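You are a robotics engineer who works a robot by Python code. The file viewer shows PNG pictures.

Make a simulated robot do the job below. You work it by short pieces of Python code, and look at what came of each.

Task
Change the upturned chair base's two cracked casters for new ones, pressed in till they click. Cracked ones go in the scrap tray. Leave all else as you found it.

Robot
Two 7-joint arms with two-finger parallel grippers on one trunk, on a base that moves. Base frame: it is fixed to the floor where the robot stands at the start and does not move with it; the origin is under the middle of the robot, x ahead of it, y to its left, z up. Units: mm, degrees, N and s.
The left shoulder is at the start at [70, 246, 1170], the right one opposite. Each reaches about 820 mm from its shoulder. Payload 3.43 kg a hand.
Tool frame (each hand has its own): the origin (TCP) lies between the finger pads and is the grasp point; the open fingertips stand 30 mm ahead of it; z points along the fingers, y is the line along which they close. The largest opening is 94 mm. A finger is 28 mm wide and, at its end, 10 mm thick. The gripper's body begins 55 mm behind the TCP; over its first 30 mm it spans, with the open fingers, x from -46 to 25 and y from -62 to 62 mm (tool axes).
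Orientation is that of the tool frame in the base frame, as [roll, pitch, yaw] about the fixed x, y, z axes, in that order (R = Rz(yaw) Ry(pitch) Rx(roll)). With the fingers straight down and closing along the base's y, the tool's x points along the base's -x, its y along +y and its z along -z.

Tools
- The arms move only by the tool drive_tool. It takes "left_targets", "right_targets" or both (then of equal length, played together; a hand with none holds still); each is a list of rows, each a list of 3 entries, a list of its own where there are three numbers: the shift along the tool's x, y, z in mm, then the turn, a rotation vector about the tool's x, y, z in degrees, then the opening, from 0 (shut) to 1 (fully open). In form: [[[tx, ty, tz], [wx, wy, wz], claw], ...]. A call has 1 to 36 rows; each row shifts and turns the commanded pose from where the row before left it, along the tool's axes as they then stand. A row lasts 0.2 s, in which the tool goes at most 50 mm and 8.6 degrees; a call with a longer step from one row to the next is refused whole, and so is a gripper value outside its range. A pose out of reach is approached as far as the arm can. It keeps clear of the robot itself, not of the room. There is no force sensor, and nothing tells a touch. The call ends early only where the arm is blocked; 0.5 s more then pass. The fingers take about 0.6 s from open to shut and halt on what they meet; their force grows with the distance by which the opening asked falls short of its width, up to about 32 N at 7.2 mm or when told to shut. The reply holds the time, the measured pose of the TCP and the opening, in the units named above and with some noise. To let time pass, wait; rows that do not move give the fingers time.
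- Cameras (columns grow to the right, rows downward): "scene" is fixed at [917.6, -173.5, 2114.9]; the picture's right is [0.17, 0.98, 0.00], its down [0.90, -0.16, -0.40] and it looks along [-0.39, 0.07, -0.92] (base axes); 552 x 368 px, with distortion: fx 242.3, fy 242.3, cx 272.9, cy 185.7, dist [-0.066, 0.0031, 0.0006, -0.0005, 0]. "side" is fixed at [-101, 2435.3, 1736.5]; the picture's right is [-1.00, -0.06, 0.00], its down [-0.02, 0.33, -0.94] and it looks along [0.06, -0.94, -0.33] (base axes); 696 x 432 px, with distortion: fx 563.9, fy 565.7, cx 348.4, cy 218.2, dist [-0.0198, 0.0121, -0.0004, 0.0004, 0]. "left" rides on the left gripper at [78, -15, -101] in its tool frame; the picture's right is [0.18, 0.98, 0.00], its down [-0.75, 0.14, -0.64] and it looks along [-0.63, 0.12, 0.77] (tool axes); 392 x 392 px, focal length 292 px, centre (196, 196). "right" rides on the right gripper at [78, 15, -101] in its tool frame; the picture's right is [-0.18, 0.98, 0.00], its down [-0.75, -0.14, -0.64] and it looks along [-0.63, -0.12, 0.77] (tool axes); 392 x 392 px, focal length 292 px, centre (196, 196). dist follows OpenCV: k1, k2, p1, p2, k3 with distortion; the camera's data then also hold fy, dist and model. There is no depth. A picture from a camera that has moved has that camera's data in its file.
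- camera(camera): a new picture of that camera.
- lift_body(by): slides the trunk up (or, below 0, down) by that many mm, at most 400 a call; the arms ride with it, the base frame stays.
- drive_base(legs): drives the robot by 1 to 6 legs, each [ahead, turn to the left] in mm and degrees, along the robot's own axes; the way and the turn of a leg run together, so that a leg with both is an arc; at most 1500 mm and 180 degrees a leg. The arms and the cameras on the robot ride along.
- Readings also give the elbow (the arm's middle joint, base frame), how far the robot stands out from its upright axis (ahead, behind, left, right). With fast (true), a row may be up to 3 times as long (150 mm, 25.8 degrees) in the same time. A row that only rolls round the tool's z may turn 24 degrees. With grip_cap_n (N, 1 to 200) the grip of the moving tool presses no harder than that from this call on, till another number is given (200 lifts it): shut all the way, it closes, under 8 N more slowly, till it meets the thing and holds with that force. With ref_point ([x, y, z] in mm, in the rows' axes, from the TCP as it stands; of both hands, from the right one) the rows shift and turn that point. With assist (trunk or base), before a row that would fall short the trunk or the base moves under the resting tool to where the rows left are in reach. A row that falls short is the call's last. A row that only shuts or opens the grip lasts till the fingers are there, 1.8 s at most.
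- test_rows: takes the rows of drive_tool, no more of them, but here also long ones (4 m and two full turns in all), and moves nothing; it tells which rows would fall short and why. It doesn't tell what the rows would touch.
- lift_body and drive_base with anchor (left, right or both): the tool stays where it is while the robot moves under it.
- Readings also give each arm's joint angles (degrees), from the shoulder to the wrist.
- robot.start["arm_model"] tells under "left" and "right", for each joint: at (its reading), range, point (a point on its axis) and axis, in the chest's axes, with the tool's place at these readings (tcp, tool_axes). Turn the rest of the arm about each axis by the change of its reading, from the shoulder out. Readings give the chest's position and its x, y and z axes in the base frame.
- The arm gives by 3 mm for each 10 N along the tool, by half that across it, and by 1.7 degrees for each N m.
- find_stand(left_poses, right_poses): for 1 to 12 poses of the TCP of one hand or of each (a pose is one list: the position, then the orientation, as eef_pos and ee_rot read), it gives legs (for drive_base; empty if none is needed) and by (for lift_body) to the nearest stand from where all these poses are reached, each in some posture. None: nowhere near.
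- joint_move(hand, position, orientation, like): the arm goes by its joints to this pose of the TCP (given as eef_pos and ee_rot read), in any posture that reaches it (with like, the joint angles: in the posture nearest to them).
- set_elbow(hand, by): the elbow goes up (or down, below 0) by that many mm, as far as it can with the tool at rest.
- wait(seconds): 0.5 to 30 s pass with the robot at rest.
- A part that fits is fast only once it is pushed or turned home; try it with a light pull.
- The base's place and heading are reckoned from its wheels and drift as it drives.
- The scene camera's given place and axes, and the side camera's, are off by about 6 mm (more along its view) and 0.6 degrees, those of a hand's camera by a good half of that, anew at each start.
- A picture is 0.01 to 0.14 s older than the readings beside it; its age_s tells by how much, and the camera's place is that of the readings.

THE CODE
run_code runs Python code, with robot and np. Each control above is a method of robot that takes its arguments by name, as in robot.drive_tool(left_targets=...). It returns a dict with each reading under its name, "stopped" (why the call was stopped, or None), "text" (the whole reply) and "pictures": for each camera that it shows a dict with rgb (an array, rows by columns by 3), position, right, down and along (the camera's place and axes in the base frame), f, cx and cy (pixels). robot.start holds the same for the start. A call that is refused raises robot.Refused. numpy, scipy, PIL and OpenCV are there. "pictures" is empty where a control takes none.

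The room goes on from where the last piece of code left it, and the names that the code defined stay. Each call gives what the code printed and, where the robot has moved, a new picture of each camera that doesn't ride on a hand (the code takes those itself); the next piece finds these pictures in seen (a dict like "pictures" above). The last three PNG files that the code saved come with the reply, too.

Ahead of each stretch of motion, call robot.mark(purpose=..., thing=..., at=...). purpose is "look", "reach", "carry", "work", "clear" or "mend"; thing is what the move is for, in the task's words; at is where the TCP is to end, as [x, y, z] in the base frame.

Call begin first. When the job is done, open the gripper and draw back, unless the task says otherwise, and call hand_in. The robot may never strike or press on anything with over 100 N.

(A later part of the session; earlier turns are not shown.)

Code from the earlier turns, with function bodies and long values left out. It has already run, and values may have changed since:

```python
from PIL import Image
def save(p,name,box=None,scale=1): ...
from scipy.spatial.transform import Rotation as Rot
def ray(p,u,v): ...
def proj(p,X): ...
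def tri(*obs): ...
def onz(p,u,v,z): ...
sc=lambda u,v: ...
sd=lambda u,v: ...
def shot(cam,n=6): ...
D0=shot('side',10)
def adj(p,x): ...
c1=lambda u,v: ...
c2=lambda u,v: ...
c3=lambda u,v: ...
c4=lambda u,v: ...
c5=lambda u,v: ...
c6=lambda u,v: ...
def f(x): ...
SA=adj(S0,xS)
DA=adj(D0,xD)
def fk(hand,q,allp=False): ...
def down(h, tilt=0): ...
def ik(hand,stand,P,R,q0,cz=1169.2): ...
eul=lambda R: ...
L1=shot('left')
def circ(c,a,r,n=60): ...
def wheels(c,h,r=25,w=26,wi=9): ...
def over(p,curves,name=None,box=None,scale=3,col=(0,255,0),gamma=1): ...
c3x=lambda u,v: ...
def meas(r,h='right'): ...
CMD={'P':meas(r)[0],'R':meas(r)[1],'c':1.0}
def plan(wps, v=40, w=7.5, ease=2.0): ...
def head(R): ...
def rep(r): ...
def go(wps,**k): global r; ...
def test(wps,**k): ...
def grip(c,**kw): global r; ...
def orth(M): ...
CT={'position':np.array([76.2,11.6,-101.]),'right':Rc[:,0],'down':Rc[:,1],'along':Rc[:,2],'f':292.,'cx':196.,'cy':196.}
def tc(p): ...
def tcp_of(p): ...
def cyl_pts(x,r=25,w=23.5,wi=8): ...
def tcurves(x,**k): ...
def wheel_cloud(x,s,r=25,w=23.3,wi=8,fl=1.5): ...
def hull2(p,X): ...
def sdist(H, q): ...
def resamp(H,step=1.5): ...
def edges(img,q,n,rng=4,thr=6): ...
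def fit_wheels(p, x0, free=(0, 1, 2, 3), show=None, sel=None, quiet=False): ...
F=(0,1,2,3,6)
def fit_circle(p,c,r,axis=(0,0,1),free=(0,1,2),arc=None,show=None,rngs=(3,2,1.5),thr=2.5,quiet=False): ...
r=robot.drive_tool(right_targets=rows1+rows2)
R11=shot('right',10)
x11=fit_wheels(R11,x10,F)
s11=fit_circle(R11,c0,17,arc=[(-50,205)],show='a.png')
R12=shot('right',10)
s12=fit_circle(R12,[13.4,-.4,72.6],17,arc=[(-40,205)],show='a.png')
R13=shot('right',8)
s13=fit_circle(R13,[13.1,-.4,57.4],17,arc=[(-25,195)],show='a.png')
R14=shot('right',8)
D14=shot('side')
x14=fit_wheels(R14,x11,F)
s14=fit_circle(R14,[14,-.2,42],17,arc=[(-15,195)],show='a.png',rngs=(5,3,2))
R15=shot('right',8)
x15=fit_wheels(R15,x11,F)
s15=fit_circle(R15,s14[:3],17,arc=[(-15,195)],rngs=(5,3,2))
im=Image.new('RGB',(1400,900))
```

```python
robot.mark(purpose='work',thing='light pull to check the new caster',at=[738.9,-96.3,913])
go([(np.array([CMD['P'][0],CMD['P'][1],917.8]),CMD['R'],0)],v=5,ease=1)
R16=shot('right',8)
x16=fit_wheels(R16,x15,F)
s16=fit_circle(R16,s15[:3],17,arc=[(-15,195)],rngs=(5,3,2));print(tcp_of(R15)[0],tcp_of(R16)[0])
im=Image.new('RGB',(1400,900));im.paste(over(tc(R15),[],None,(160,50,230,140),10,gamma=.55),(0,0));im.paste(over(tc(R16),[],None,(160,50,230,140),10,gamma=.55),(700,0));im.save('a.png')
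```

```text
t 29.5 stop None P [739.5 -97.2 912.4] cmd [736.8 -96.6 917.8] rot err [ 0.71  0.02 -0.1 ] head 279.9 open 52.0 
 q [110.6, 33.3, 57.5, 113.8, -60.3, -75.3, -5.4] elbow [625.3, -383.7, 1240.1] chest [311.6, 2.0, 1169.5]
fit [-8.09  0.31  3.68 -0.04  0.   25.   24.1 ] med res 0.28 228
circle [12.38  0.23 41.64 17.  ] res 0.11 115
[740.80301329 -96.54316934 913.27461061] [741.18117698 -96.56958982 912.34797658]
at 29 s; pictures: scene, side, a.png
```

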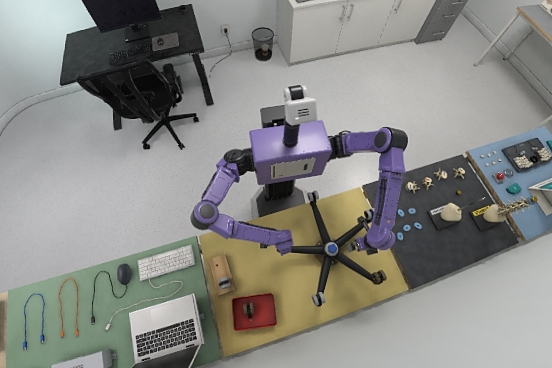

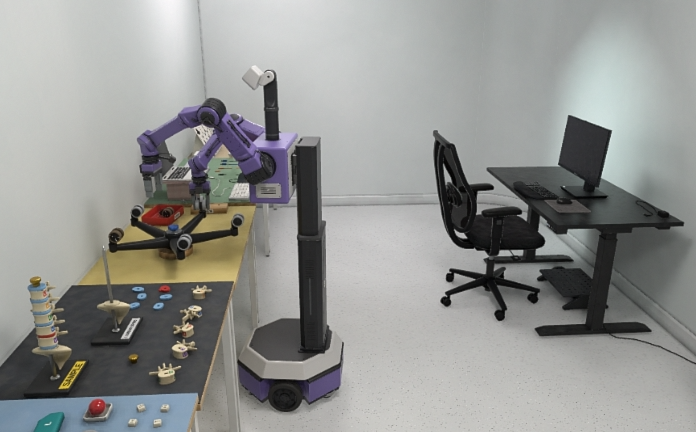

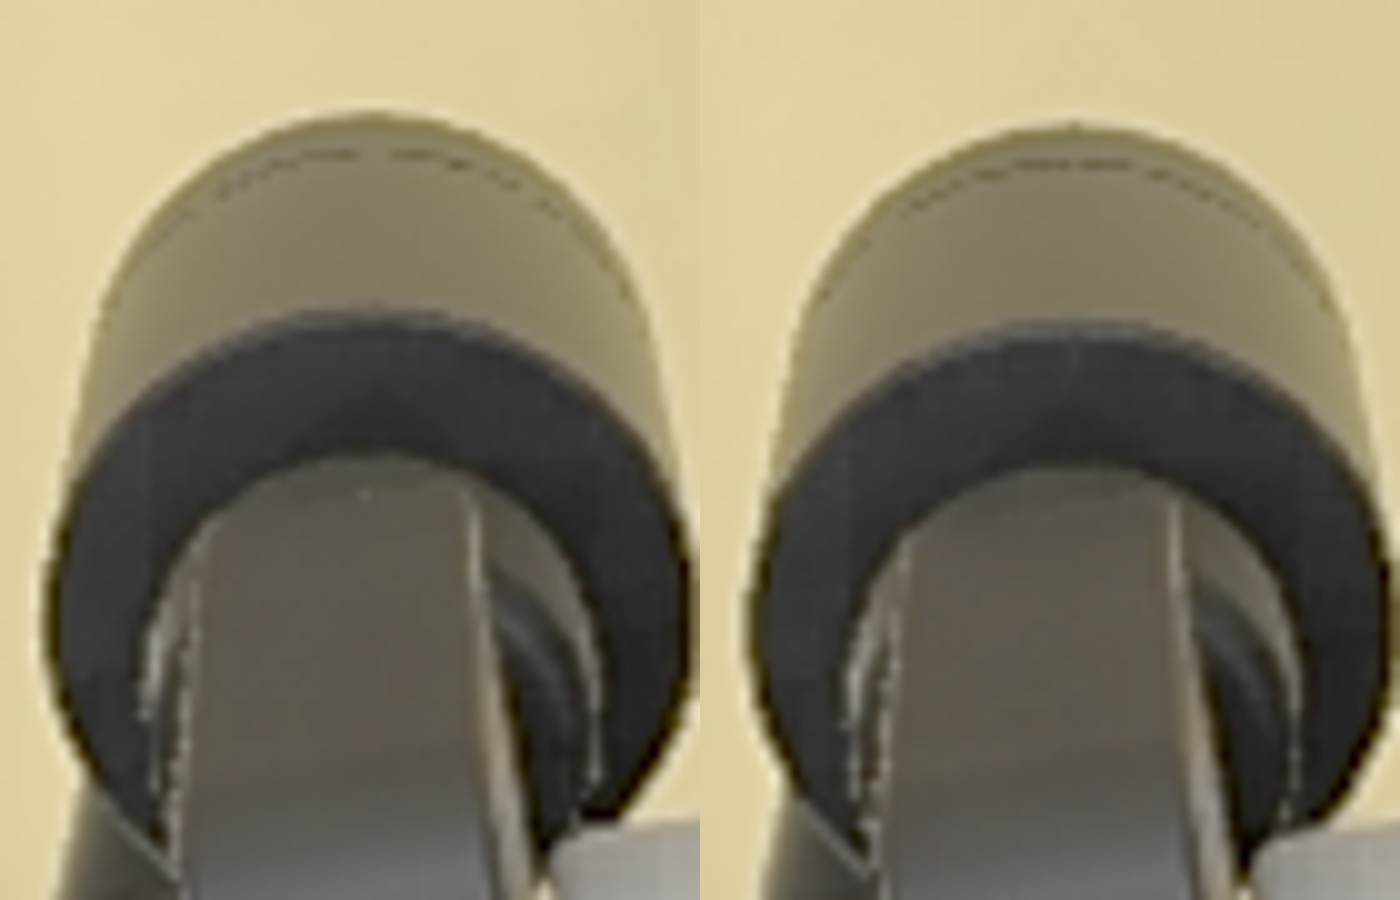

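```python
np.set_printoptions(suppress=True)
for leg,ang in[(50,50),(70,45),(60,55)]:
    ch=2*leg/np.radians(ang)*np.sin(np.radians(ang/2));st=[310+ch*np.cos(np.radians(ang/2)),2+ch*np.sin(np.radians(ang/2)),ang];print(leg,ang,np.round(st))
    Rz=Rot.from_euler('z',ang,degrees=True).as_matrix()
    print(' left hand',(Rz@[514,225,0]+[st[0],st[1],1088]).round(),'right hand',(Rz@[430,-96,0]+[st[0],st[1],1010]).round(),'chest corner',(Rz@[122,-166,0]+[st[0],st[1],1010]).round())
    q=np.array(r['right_joint angles'])
    for n,P,h,t in[('up',Rz@[430,-96,0]+[st[0],st[1],1010],280+ang,0),('Bup',[968,328,985],367,0),('B',[968,328,914],367,0),('mid',[960,50,1010],350,15),('tray',[975,-235,822],335,35),('n2up',[851,-415,905],280,0),('new2',[851,-415,832],280,0),('mid',[880,0,1010],300,0),('Bins',[975,340,912],320,0)]:
        q,e,el=ik('right',st,P,down(h,t),q);print('  ',n,q.round(0),round(e,1),el.round(0))
over(L1,wheels([962,328,910.6],97,25,24,8),'a.png',(215,160,300,230),12)
print(tri((SA,447,213),(DA,464/4,230+400/4)),onz(DA,415/4,230+65/4,1050))
```

```text
50 50 [354.  22.  50.]
 left hand [ 512.  561. 1088.] right hand [ 704.  290. 1010.] chest corner [ 559.    9. 1010.]
   up [121.  35.  62. 114. -44. -86.  -5.] 0.0 [ 840.   -3. 1290.]
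   Bup [102.  36.  70.  65. -45. -99. -81.] 0.0 [ 859.   12. 1211.]
   B [ 95.  35.  69.  63. -51. -90. -85.] 0.0 [ 860.   19. 1181.]
   mid [ 103.   94.   81.  123.  -65. -115.  -54.] 0.0 [ 816. -262. 1167.]
   tray [  90.  132.   55.  121. -134.  -63.  -71.] 0.0 [ 649. -366. 1151.]
   n2up [  46.  147.   72.  104.  -40.  -52. -101.] 0.0 [ 616. -330. 1320.]
   new2 [  51.  137.   62.  100.  -45.  -43. -102.] 0.0 [ 649. -344. 1280.]
   mid [ 20. 135. 147. 133. -41. -70. -37.] 0.0 [ 727. -254. 1358.]
   Bins [  72.   31.  113.   57.  -73. -113.  -31.] 0.0 [ 846.   30. 1098.]
70 45 [373.  28.  45.]
 left hand [ 577.  551. 1088.] right hand [ 745.  264. 1010.] chest corner [ 577.   -3. 1010.]
   up [121.  35.  62. 114. -44. -86.  -5.] 0.0 [ 855.  -40. 1290.]
   Bup [101.  28.  71.  63. -45. -99. -80.] 0.0 [ 864.   11. 1210.]
   B [ 94.  27.  70.  61. -51. -91. -83.] 0.0 [ 864.   17. 1178.]
   mid [ 106.   87.   78.  123.  -65. -114.  -52.] 0.0 [ 832. -267. 1176.]
   tray [  89.  126.   54.  123. -135.  -66.  -67.] 0.0 [ 664. -379. 1155.]
   n2up [ 52. 147.  76. 108. -49. -57. -92.] 0.0 [ 596. -354. 1305.]
   new2 [ 56. 138.  66. 104. -56. -47. -93.] 0.0 [ 629. -368. 1269.]
   mid [  65.  103.  119.  134.  -48. -109.   -7.] 0.0 [ 780. -321. 1199.]
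   Bins [  76.   24.  106.   55.  -71. -110.  -31.] 0.0 [ 853.   27. 1109.]
60 55 [361.  29.  55.]
 left hand [ 472.  579. 1088.] right hand [ 686.  326. 1010.] chest corner [ 567.   33. 1010.]
   up [121.  35.  62. 114. -44. -86.  -5.] 0.0 [ 848.   45. 1290.]
   Bup [106.  47.  66.  76. -47. -98. -77.] 0.0 [ 883.    6. 1217.]
   B [ 99.  46.  66.  75. -53. -88. -81.] 0.0 [ 885.   14. 1190.]
   mid [ 101.  106.   85.  128.  -65. -117.  -55.] 0.0 [ 810. -260. 1157.]
   tray [  92.  145.   54.  121. -135.  -61.  -78.] 0.0 [ 629. -344. 1144.]
   n2up [  38.  147.   63.  101.  -23.  -45. -119.] 0.0 [ 663. -283. 1340.]
   new2 [  45.  137.   55.   96.  -26.  -36. -121.] 0.0 [ 691. -302. 1295.]
   mid [ 23. 147. 136. 138. -37. -61. -48.] 0.0 [ 705. -214. 1391.]
   Bins [  71.   44.  109.   70.  -69. -110.  -26.] 0.0 [ 877.   19. 1106.]
(array([720.3, 889.3, 802.9]), [2.1, 2.1]) [ 774.6  789.4 1050. ]
at 29 s; pictures: a.png
```

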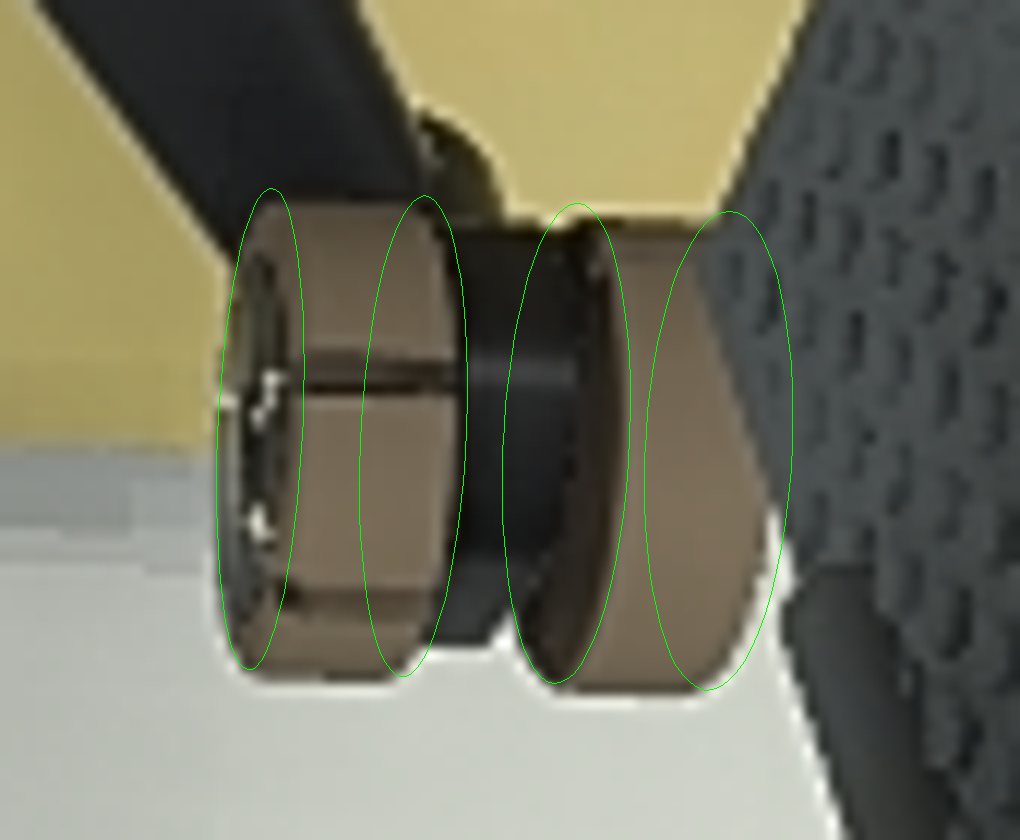

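```python
for uv in[(270,571),(480,582),(690,593)]:print(onz(L1,*c3x(*uv),769))
for uv in[(1093,598),(700,745),(300,897)]:print(onz(SA,*c1(*uv),769))
save(D0,'a.png',(0,0,300,432),3)
```

```text
[1113.4   80.5  769. ]
[1098.7  208.8  769. ]
[1083.6  339.8  769. ]
[1061.1  519.   769. ]
[1111.4   74.7  769. ]
[1170.7 -337.2  769. ]
at 29 s; pictures: a.png
```

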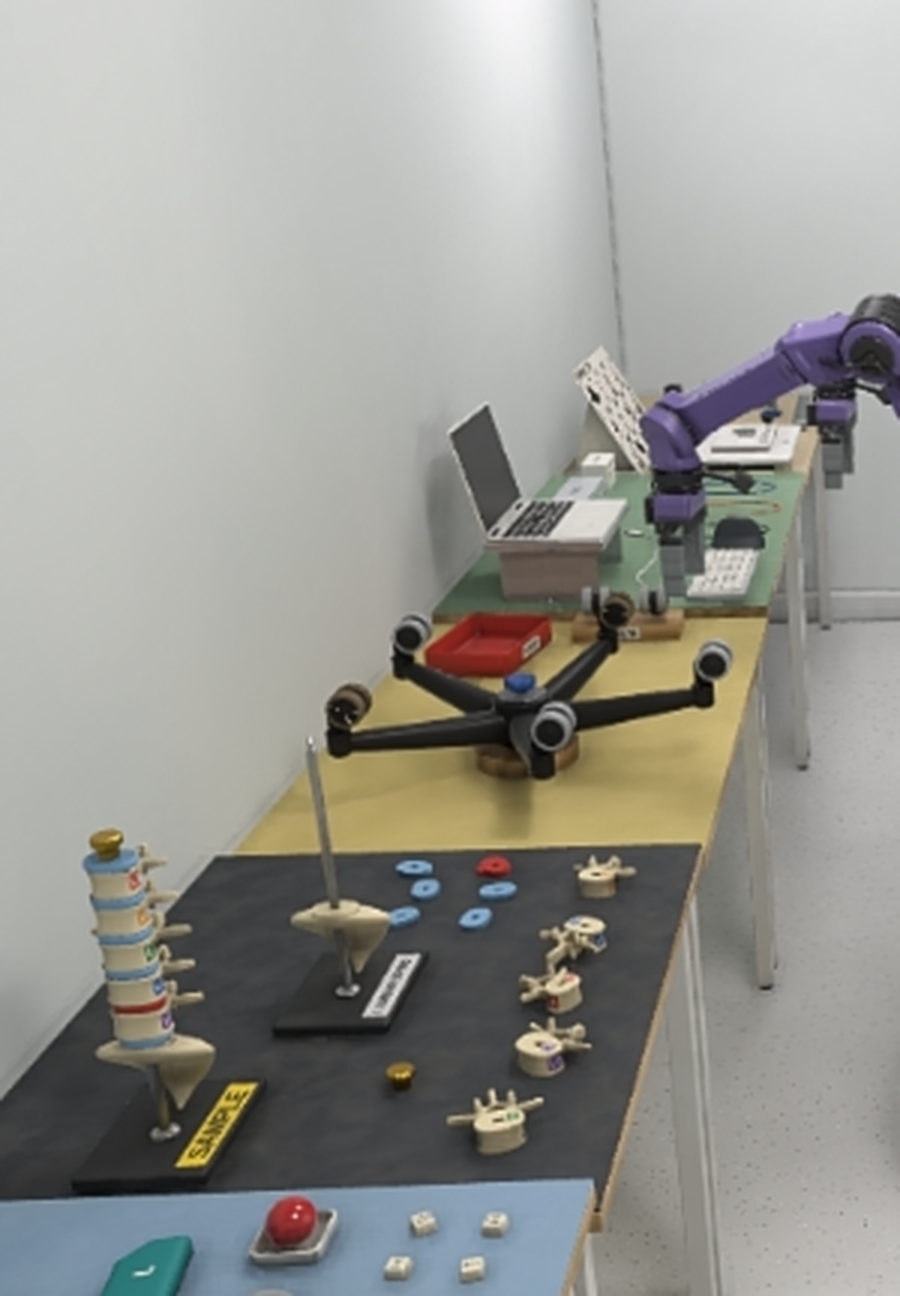

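```python
robot.mark(purpose='clear',thing='fitted new caster',at=[740,-97,1010])
grip(0.8)
go([(CMD['P']+[2,0,40],down(280),0.85),([748,-100,1015],down(290),0.85)],v=35,ease=1.5)
R17=shot('right',8);x17=fit_wheels(R17,[-15,0,100,-10,0,25,24],F) if False else None
over(tc(R17),[],'a.png',gamma=.7)
robot.mark(purpose='reach',thing='second cracked caster',at=[968,328,914])
rb=r
r=robot.drive_base(legs=[[55,44]]);print(r['text'])
```

```text
t 30.2 stop None P [738.  -95.1 917.5] cmd [736.8 -96.6 917.8] rot err [ 0.28  0.15 -0.2 ] head 279.8 open 74.6 
 q [111.0, 32.9, 57.6, 113.5, -59.4, -76.0, -5.2] elbow [624.6, -378.9, 1245.4] chest [309.7, 2.4, 1169.9]
t 31.6 stop None P [ 748.7 -100.2 1014.5] cmd [ 748. -100. 1015.] rot err [-0.13  0.06 -0.2 ] head 289.8 open 79.9 
 q [120.1, 35.5, 63.8, 112.2, -43.8, -88.9, -15.5] elbow [604.2, -390.5, 1280.8] chest [310.3, 2.3, 1169.6]
time_s: 34.4
left_eef_pos: [580.0, 538.0, 1087.4]
left_ee_rot: [180.0, -0.1, -137.0]
left_opening: 94.0
left_joint angles: [154.2, 14.9, 15.0, 97.4, -2.1, -73.0, 38.9]
left_elbow: [304.0, 396.2, 1409.6]
right_eef_pos: [749.7, 248.1, 1013.9]
right_ee_rot: [-180.0, -0.1, -26.6]
right_opening: 79.9
right_joint angles: [120.0, 35.6, 63.8, 112.2, -43.9, -88.8, -16.0]
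right_elbow: [841.3, -64.9, 1283.9]
trunk travel left (down, up): [-750.0, 90.0]
robot x, y, heading: [360.9, 23.6, 43.0]
stands out: [574.0, 272.0, 379.0, 465.0]
chest position: [358.6, 22.8, 1170.4]
chest axes: [[0.7318, 0.6816, -0.0004], [-0.6816, 0.7318, -0.0006], [-0.0001, 0.0007, 1.0]]
at 34 s; pictures: scene, side, a.png
```

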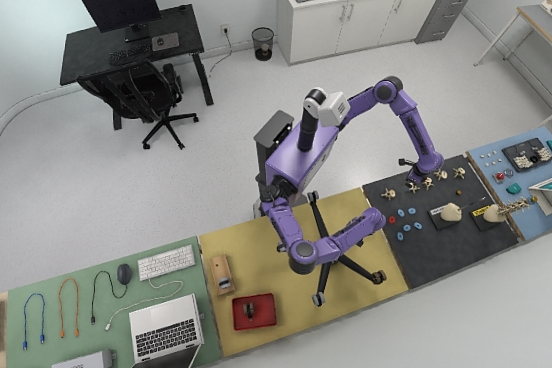

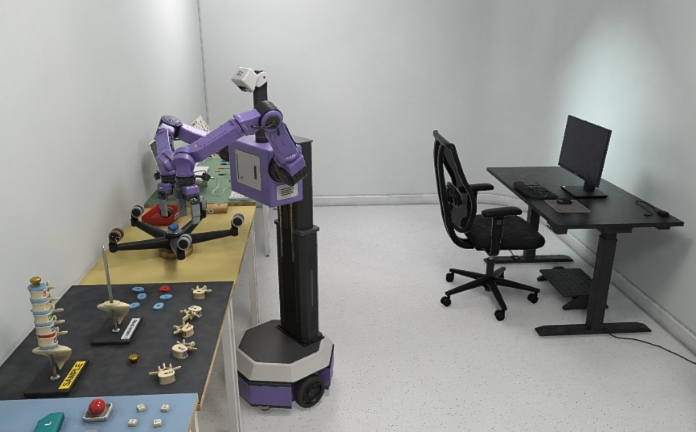

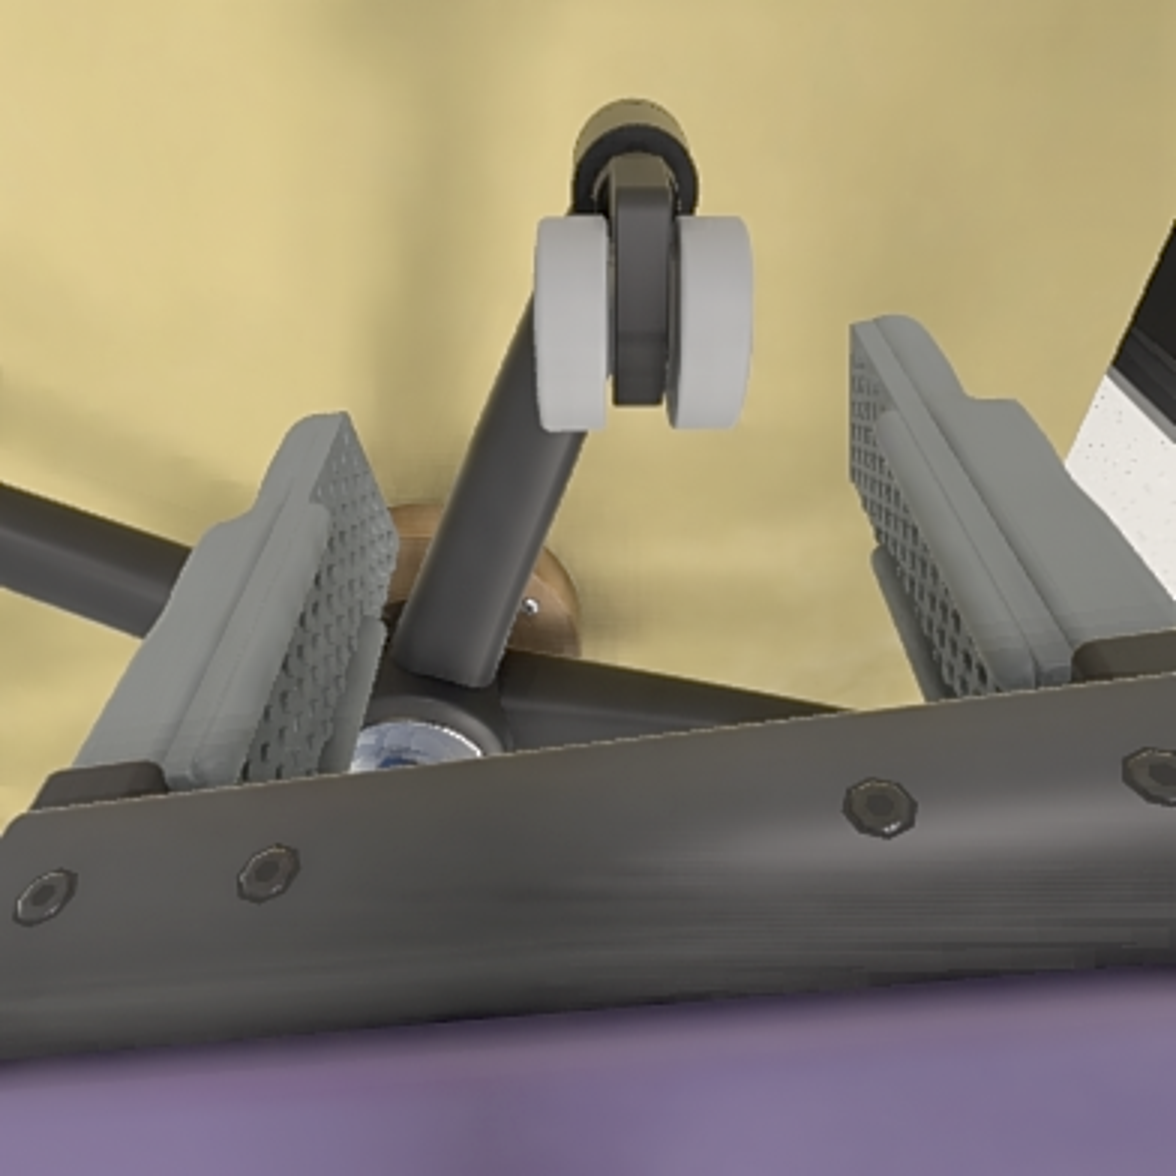

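```python
R18=shot('right');L18=shot('left')
P_,R_=meas(r);P2_,R2_=tcp_of(R18);print(P_,P2_,head(R_),head(R2_))
CMD.update(P=(P_+P2_)/2,R=down((head(R_)+head(R2_))/2))
def wc(p):
    P,R=tcp_of(p);q=dict(CT);q['rgb']=p['rgb'];q['position']=P+R@CT['position']
    for k in('right','down','along'):q[k]=R@CT[k]
    return q
over(wc(R18),wheels([658,385,910],97,25,24,8)+[circ([789,147,883],[0,0,1],20)],'a.png',gamma=.7)
wp=[([962,328,990],down(367),0.85),([968,328,914],down(367),0.7),([968,328,985],down(367),0),([930,60,1030],down(350,15),0),([960,-180,960],down(335,30),0),([975,-235,822],down(335,35),0),([950,-250,900],down(330,28),0),([851,-415,905],down(280),.8),([851,-415,832],down(280),.8),([851,-415,900],down(280),0),([880,-200,1020],down(285),0),([930,100,1020],down(295),0),([975,340,960],down(300),0),([975,340,900],down(300),0)]
rows=[];P,R=CMD['P'],CMD['R']
for p,Rn,c in wp:
    rows.append([(R.T@(np.array(p)-P)).tolist(),np.degrees(Rot.from_matrix(R.T@Rn).as_rotvec()).tolist(),c]);P,R=np.array(p,float),Rn
print(robot.test_rows(right_targets=rows)['text'])
```

```text
[ 749.7  248.1 1013.9] [ 750.45570105  248.23371818 1015.01228979] 333.4 333.2694196772956
every row is in reach
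at 34 s; pictures: scene, side, a.png
```

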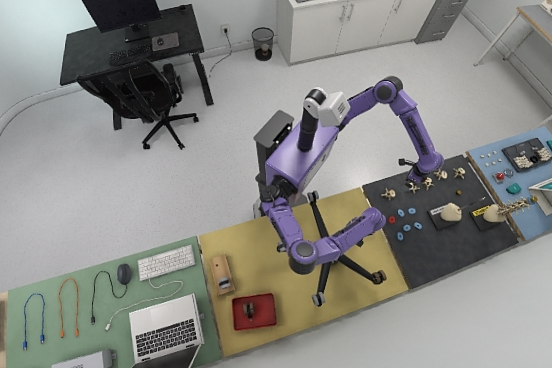

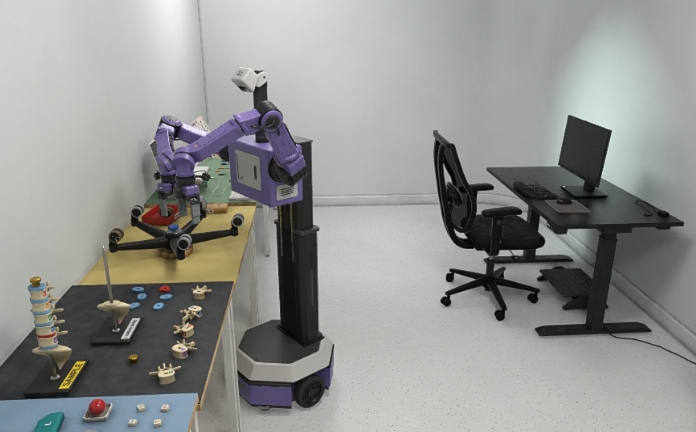

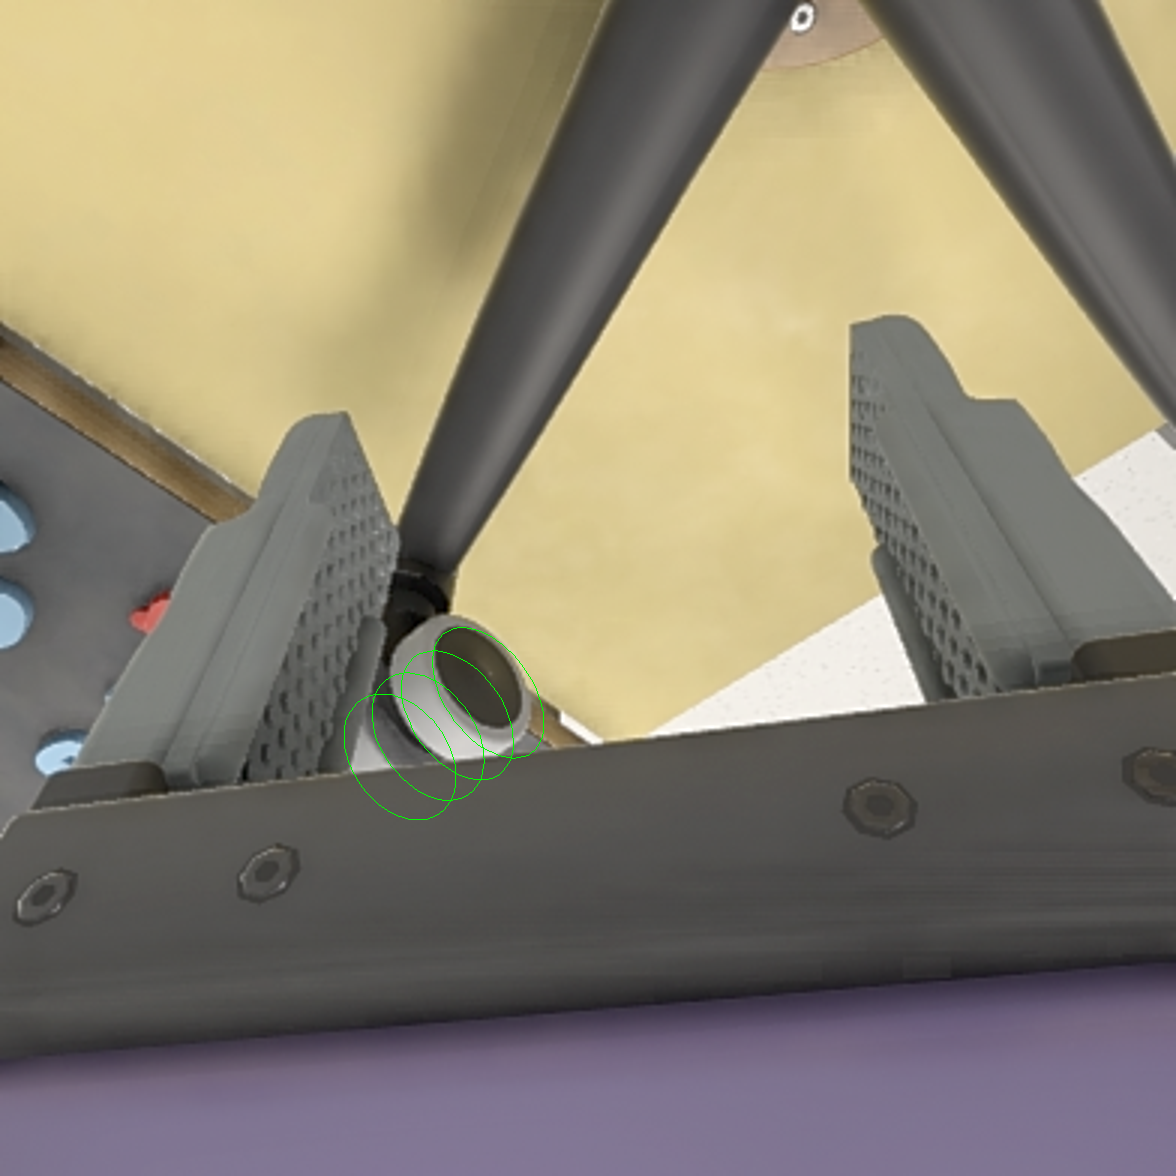

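```python
go([([962,328,990],down(367),0.85)],v=42)
R19=shot('right',8)
over(tc(R19),tcurves([2,0,79,0,0],w=24),'a.png',gamma=.7)
```

```text
t 36.5 stop None P [962.5 325.9 990.3] cmd [962. 328. 990.] rot err [-0.2  -0.02 -0.  ] head 7.0 open 79.9 
 q [99.5, 22.2, 72.5, 54.4, -43.3, -101.4, -82.6] elbow [837.1, 18.4, 1208.6] chest [358.6, 21.8, 1170.9]
at 36 s; pictures: scene, side, a.png
```

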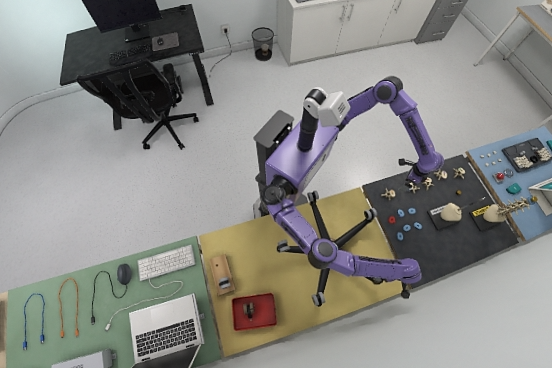

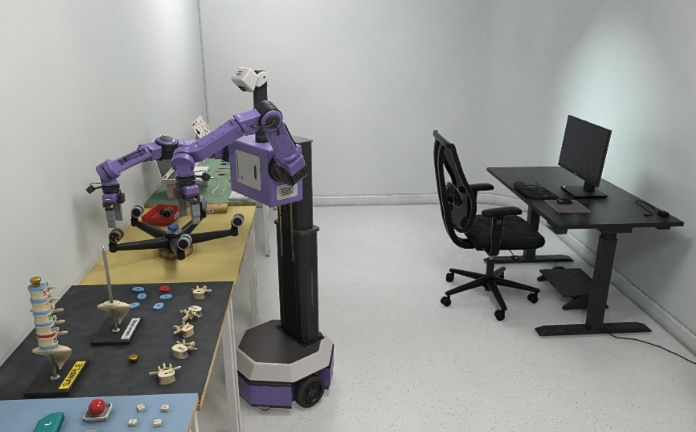

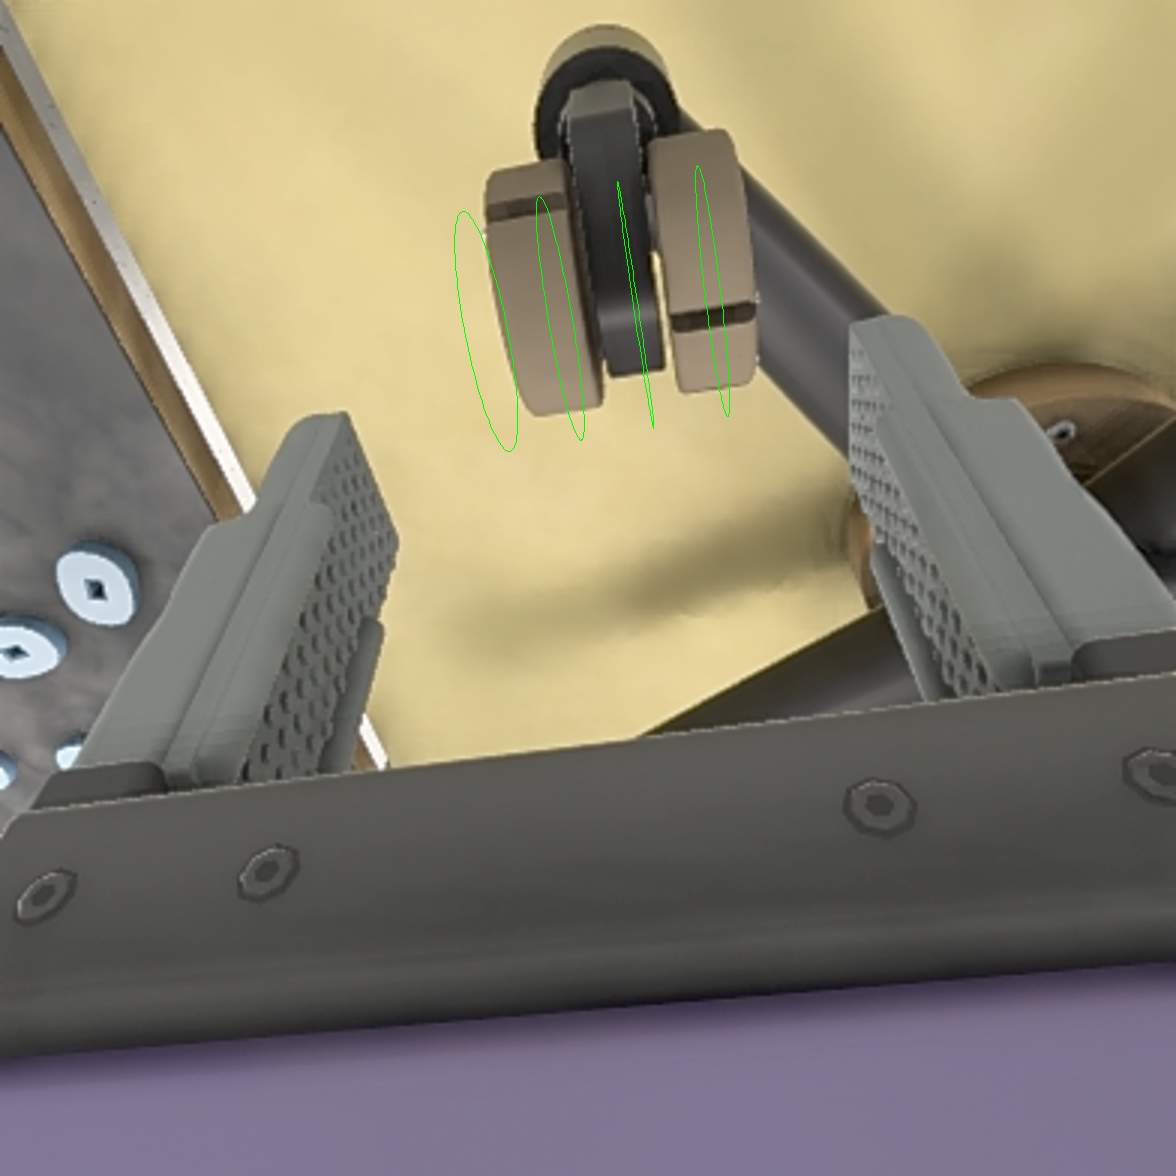

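```python
c0=onz(CT,*c3x(621,270),79);print(c0)
x19=fit_wheels(R19,[*c0,0,0,25,24],F,show='a.png')
s19=fit_circle(R19,x19[:3]+[20,0,38],17,arc=[(20,200)],show='b.png')
S19=shot('scene');save(S19,'c.png',(360,230,460,330),9)
print(s19[:3]-x19[:3])
```

```text
[10.9  6.1 79. ]
fit [ 7.79  6.4  81.08  0.61  0.   25.   23.97] med res 0.11 175
circle [ 27.54   6.67 121.07  17.  ] res 0.1 82
[19.74410035  0.26233283 39.99070766]
at 36 s; pictures: a.png, b.png, c.png
```

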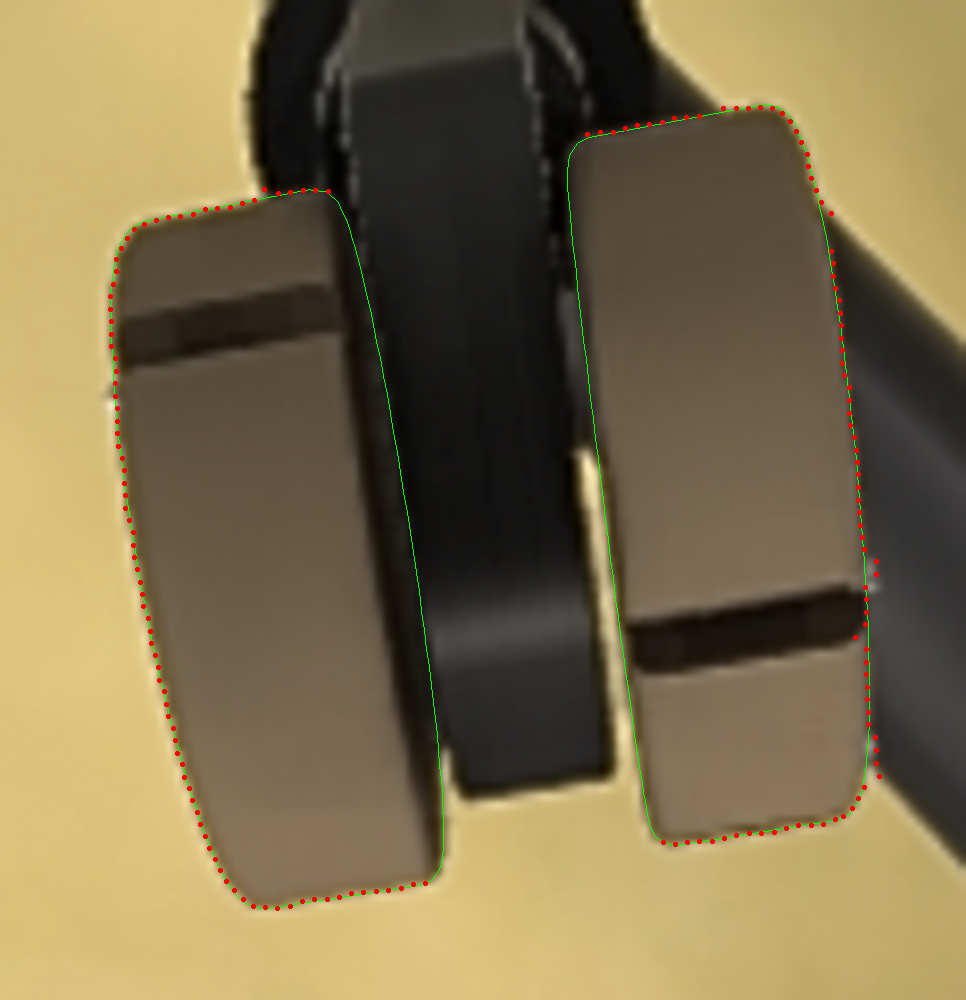

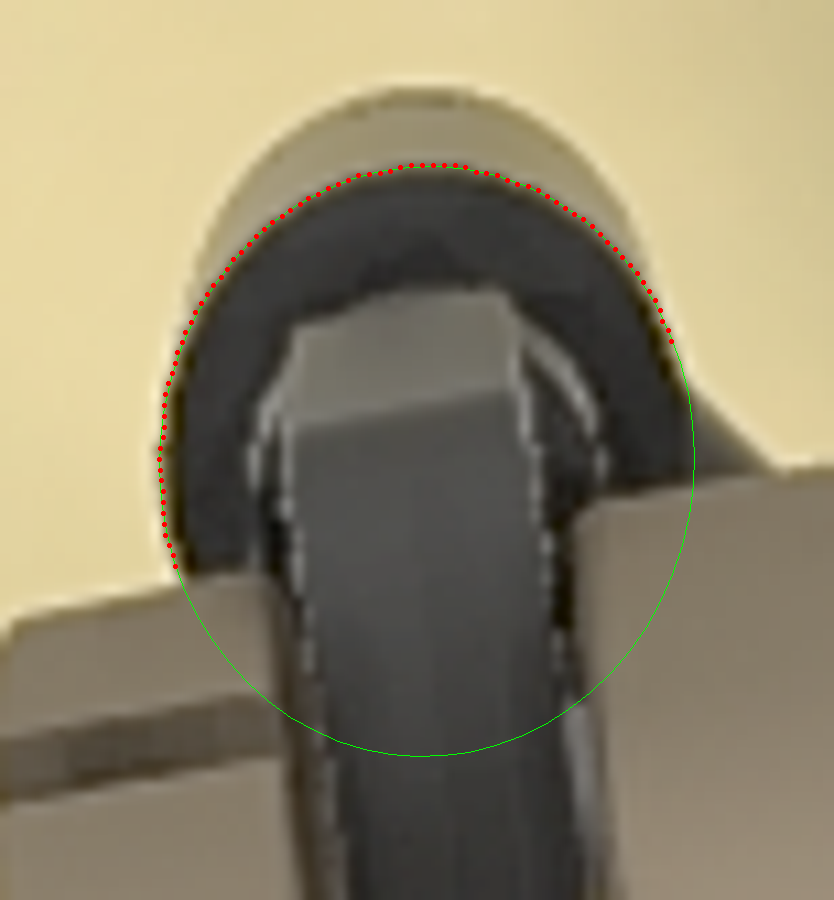

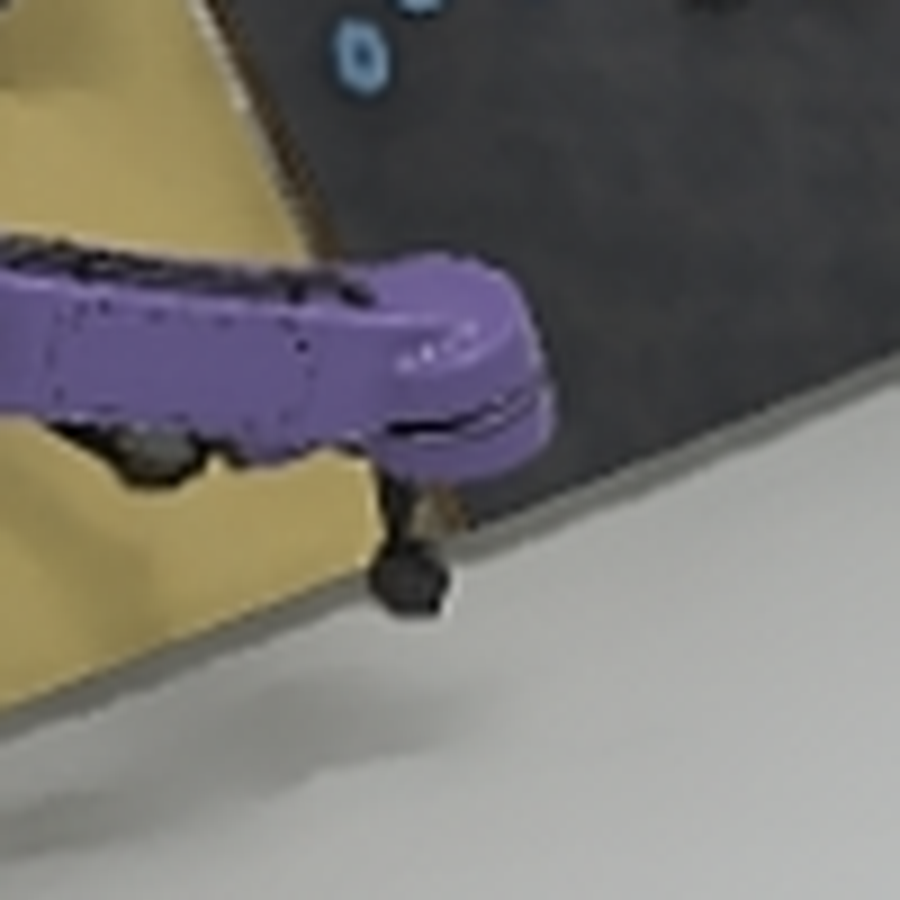

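```python
Rb=down(366.4)
P1=CMD['P']+CMD['R']@[13,6.1,77.5];print(P1)
go([(CMD['P']+CMD['R']@[11.5,5.5,28],Rb,0.8),(P1,Rb,0.7)],v=25)
R20=shot('right');x20=fit_wheels(R20,[-5,0.3,3.5,0,0,25,24],F)
assert abs(x20[1])<2.5 and abs(x20[2]-3.5)<4
grip(0)
R21=shot('right',8);x21=fit_wheels(R21,x20,F);PB=CMD['P'].copy()
s21=fit_circle(R21,x21[:3]+[20,0,38],17,arc=[(-15,195)],rngs=(5,3,2));print(s21[:3]-x21[:3],s16[:3]-x16[:3])
P,R=tcp_of(R21);print(P,P+R@s21[:3])
im=Image.new('RGB',(1400,900));im.paste(over(tc(R16),[],None,(160,50,230,140),10,gamma=.55),(0,0));im.paste(over(tc(R21),[],None,(160,50,230,140),10,gamma=.55),(700,0));im.save('a.png')
```

```text
[975.64650297 323.52976994 912.5       ]
t 38.3 stop None P [975.2 322.3 911.5] cmd [975.6 323.5 912.5] rot err [-0.1  -0.01  0.3 ] head 6.7 open 66.1 
 q [92.3, 20.6, 70.7, 49.4, -48.4, -92.8, -89.1] elbow [835.9, 26.9, 1164.0] chest [357.5, 20.7, 1165.9]
fit [-4.99  1.48  1.05 -0.13  0.   25.   23.63] med res 0.2 244
t 39.1 stop None P [974.8 322.1 912.3] cmd [975.6 323.5 912.5] rot err [-0.4  -0.05  0.2 ] head 6.6 open 51.8 
 q [92.4, 20.7, 70.6, 49.6, -48.4, -92.9, -89.0] elbow [834.5, 23.8, 1168.7] chest [357.7, 20.2, 1165.9]
fit [-4.98  0.37  1.   -0.24  0.   25.   23.8 ] med res 0.27 228
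circle [14.02 -0.05 41.42 17.  ] res 0.11 117
[18.99740713 -0.42044434 40.41836707] [20.47840311 -0.07690293 37.96819932]
[974.38186733 322.51437402 912.73373332] [988.37475217 323.95723613 871.33072021]
at 39 s; pictures: scene, side, a.png
```

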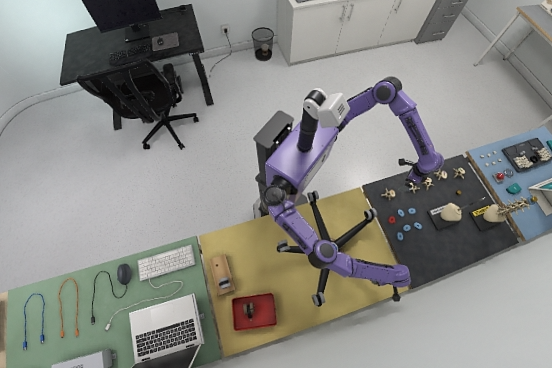

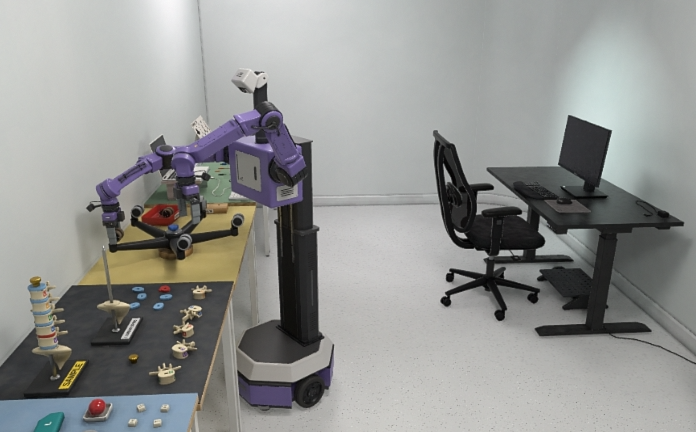

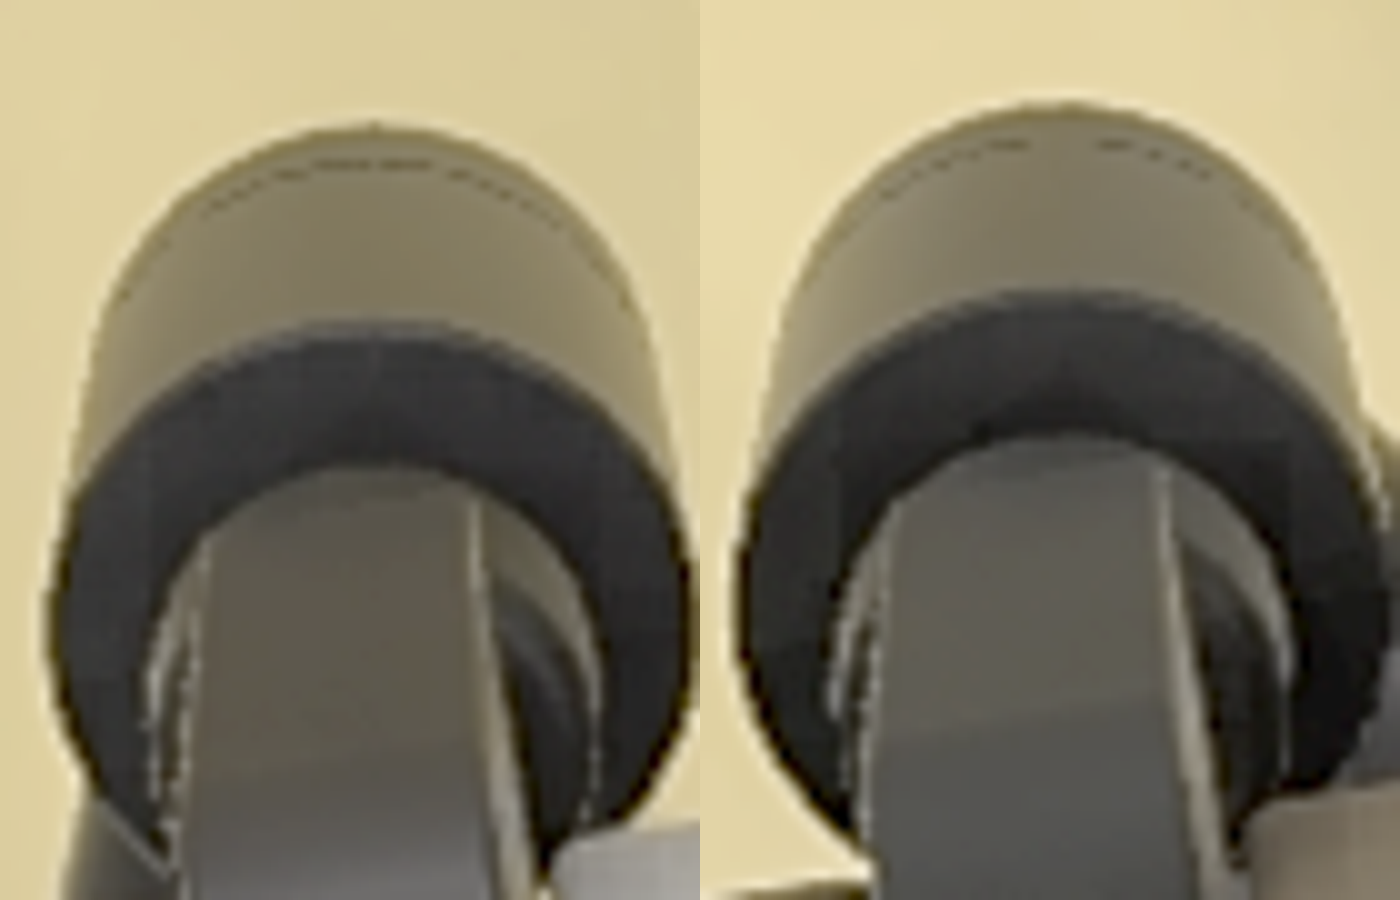

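```python
robot.mark(purpose='work',thing='pull out the second cracked caster',at=(CMD['P']+[0,0,55]).tolist())
rows1,e1=plan([(PB+[0,0,16],Rb,0)],v=4,ease=0);save_=dict(CMD);CMD.update(P=e1[0]);rows2,e2=plan([(PB+[0,0,55],Rb,0)],v=14,ease=1);CMD.update(save_)
r=robot.drive_tool(right_targets=rows1+rows2);CMD.update(P=e2[0],R=e2[1]);rep(r)
R22=shot('right',8);x22=fit_wheels(R22,x21,F)
s22=fit_circle(R22,s21[:3]+[0,0,55],17,arc=[(20,205)],rngs=(5,3,2));P,R=tcp_of(R22);print(P,P+R@s22[:3])
over(tc(R22),[],'a.png',gamma=.7)
```

```text
t 41.4 stop None P [975.  322.1 968. ] cmd [975.6 323.5 967.5] rot err [-0.19 -0.12  0.1 ] head 6.5 open 51.7 
 q [98.2, 21.6, 70.2, 51.4, -43.5, -98.4, -86.2] elbow [836.3, 20.6, 1194.1] chest [357.4, 20.6, 1165.9]
fit [-5.18  0.38  1.2  -0.19  0.   25.   23.81] med res 0.24 227
circle [13.81  0.95 95.1  17.  ] res 0.09 85
[975.35599363 323.10599836 968.43249167] [989.49585123 323.52057753 873.38217867]
at 41 s; pictures: scene, side, a.png
```

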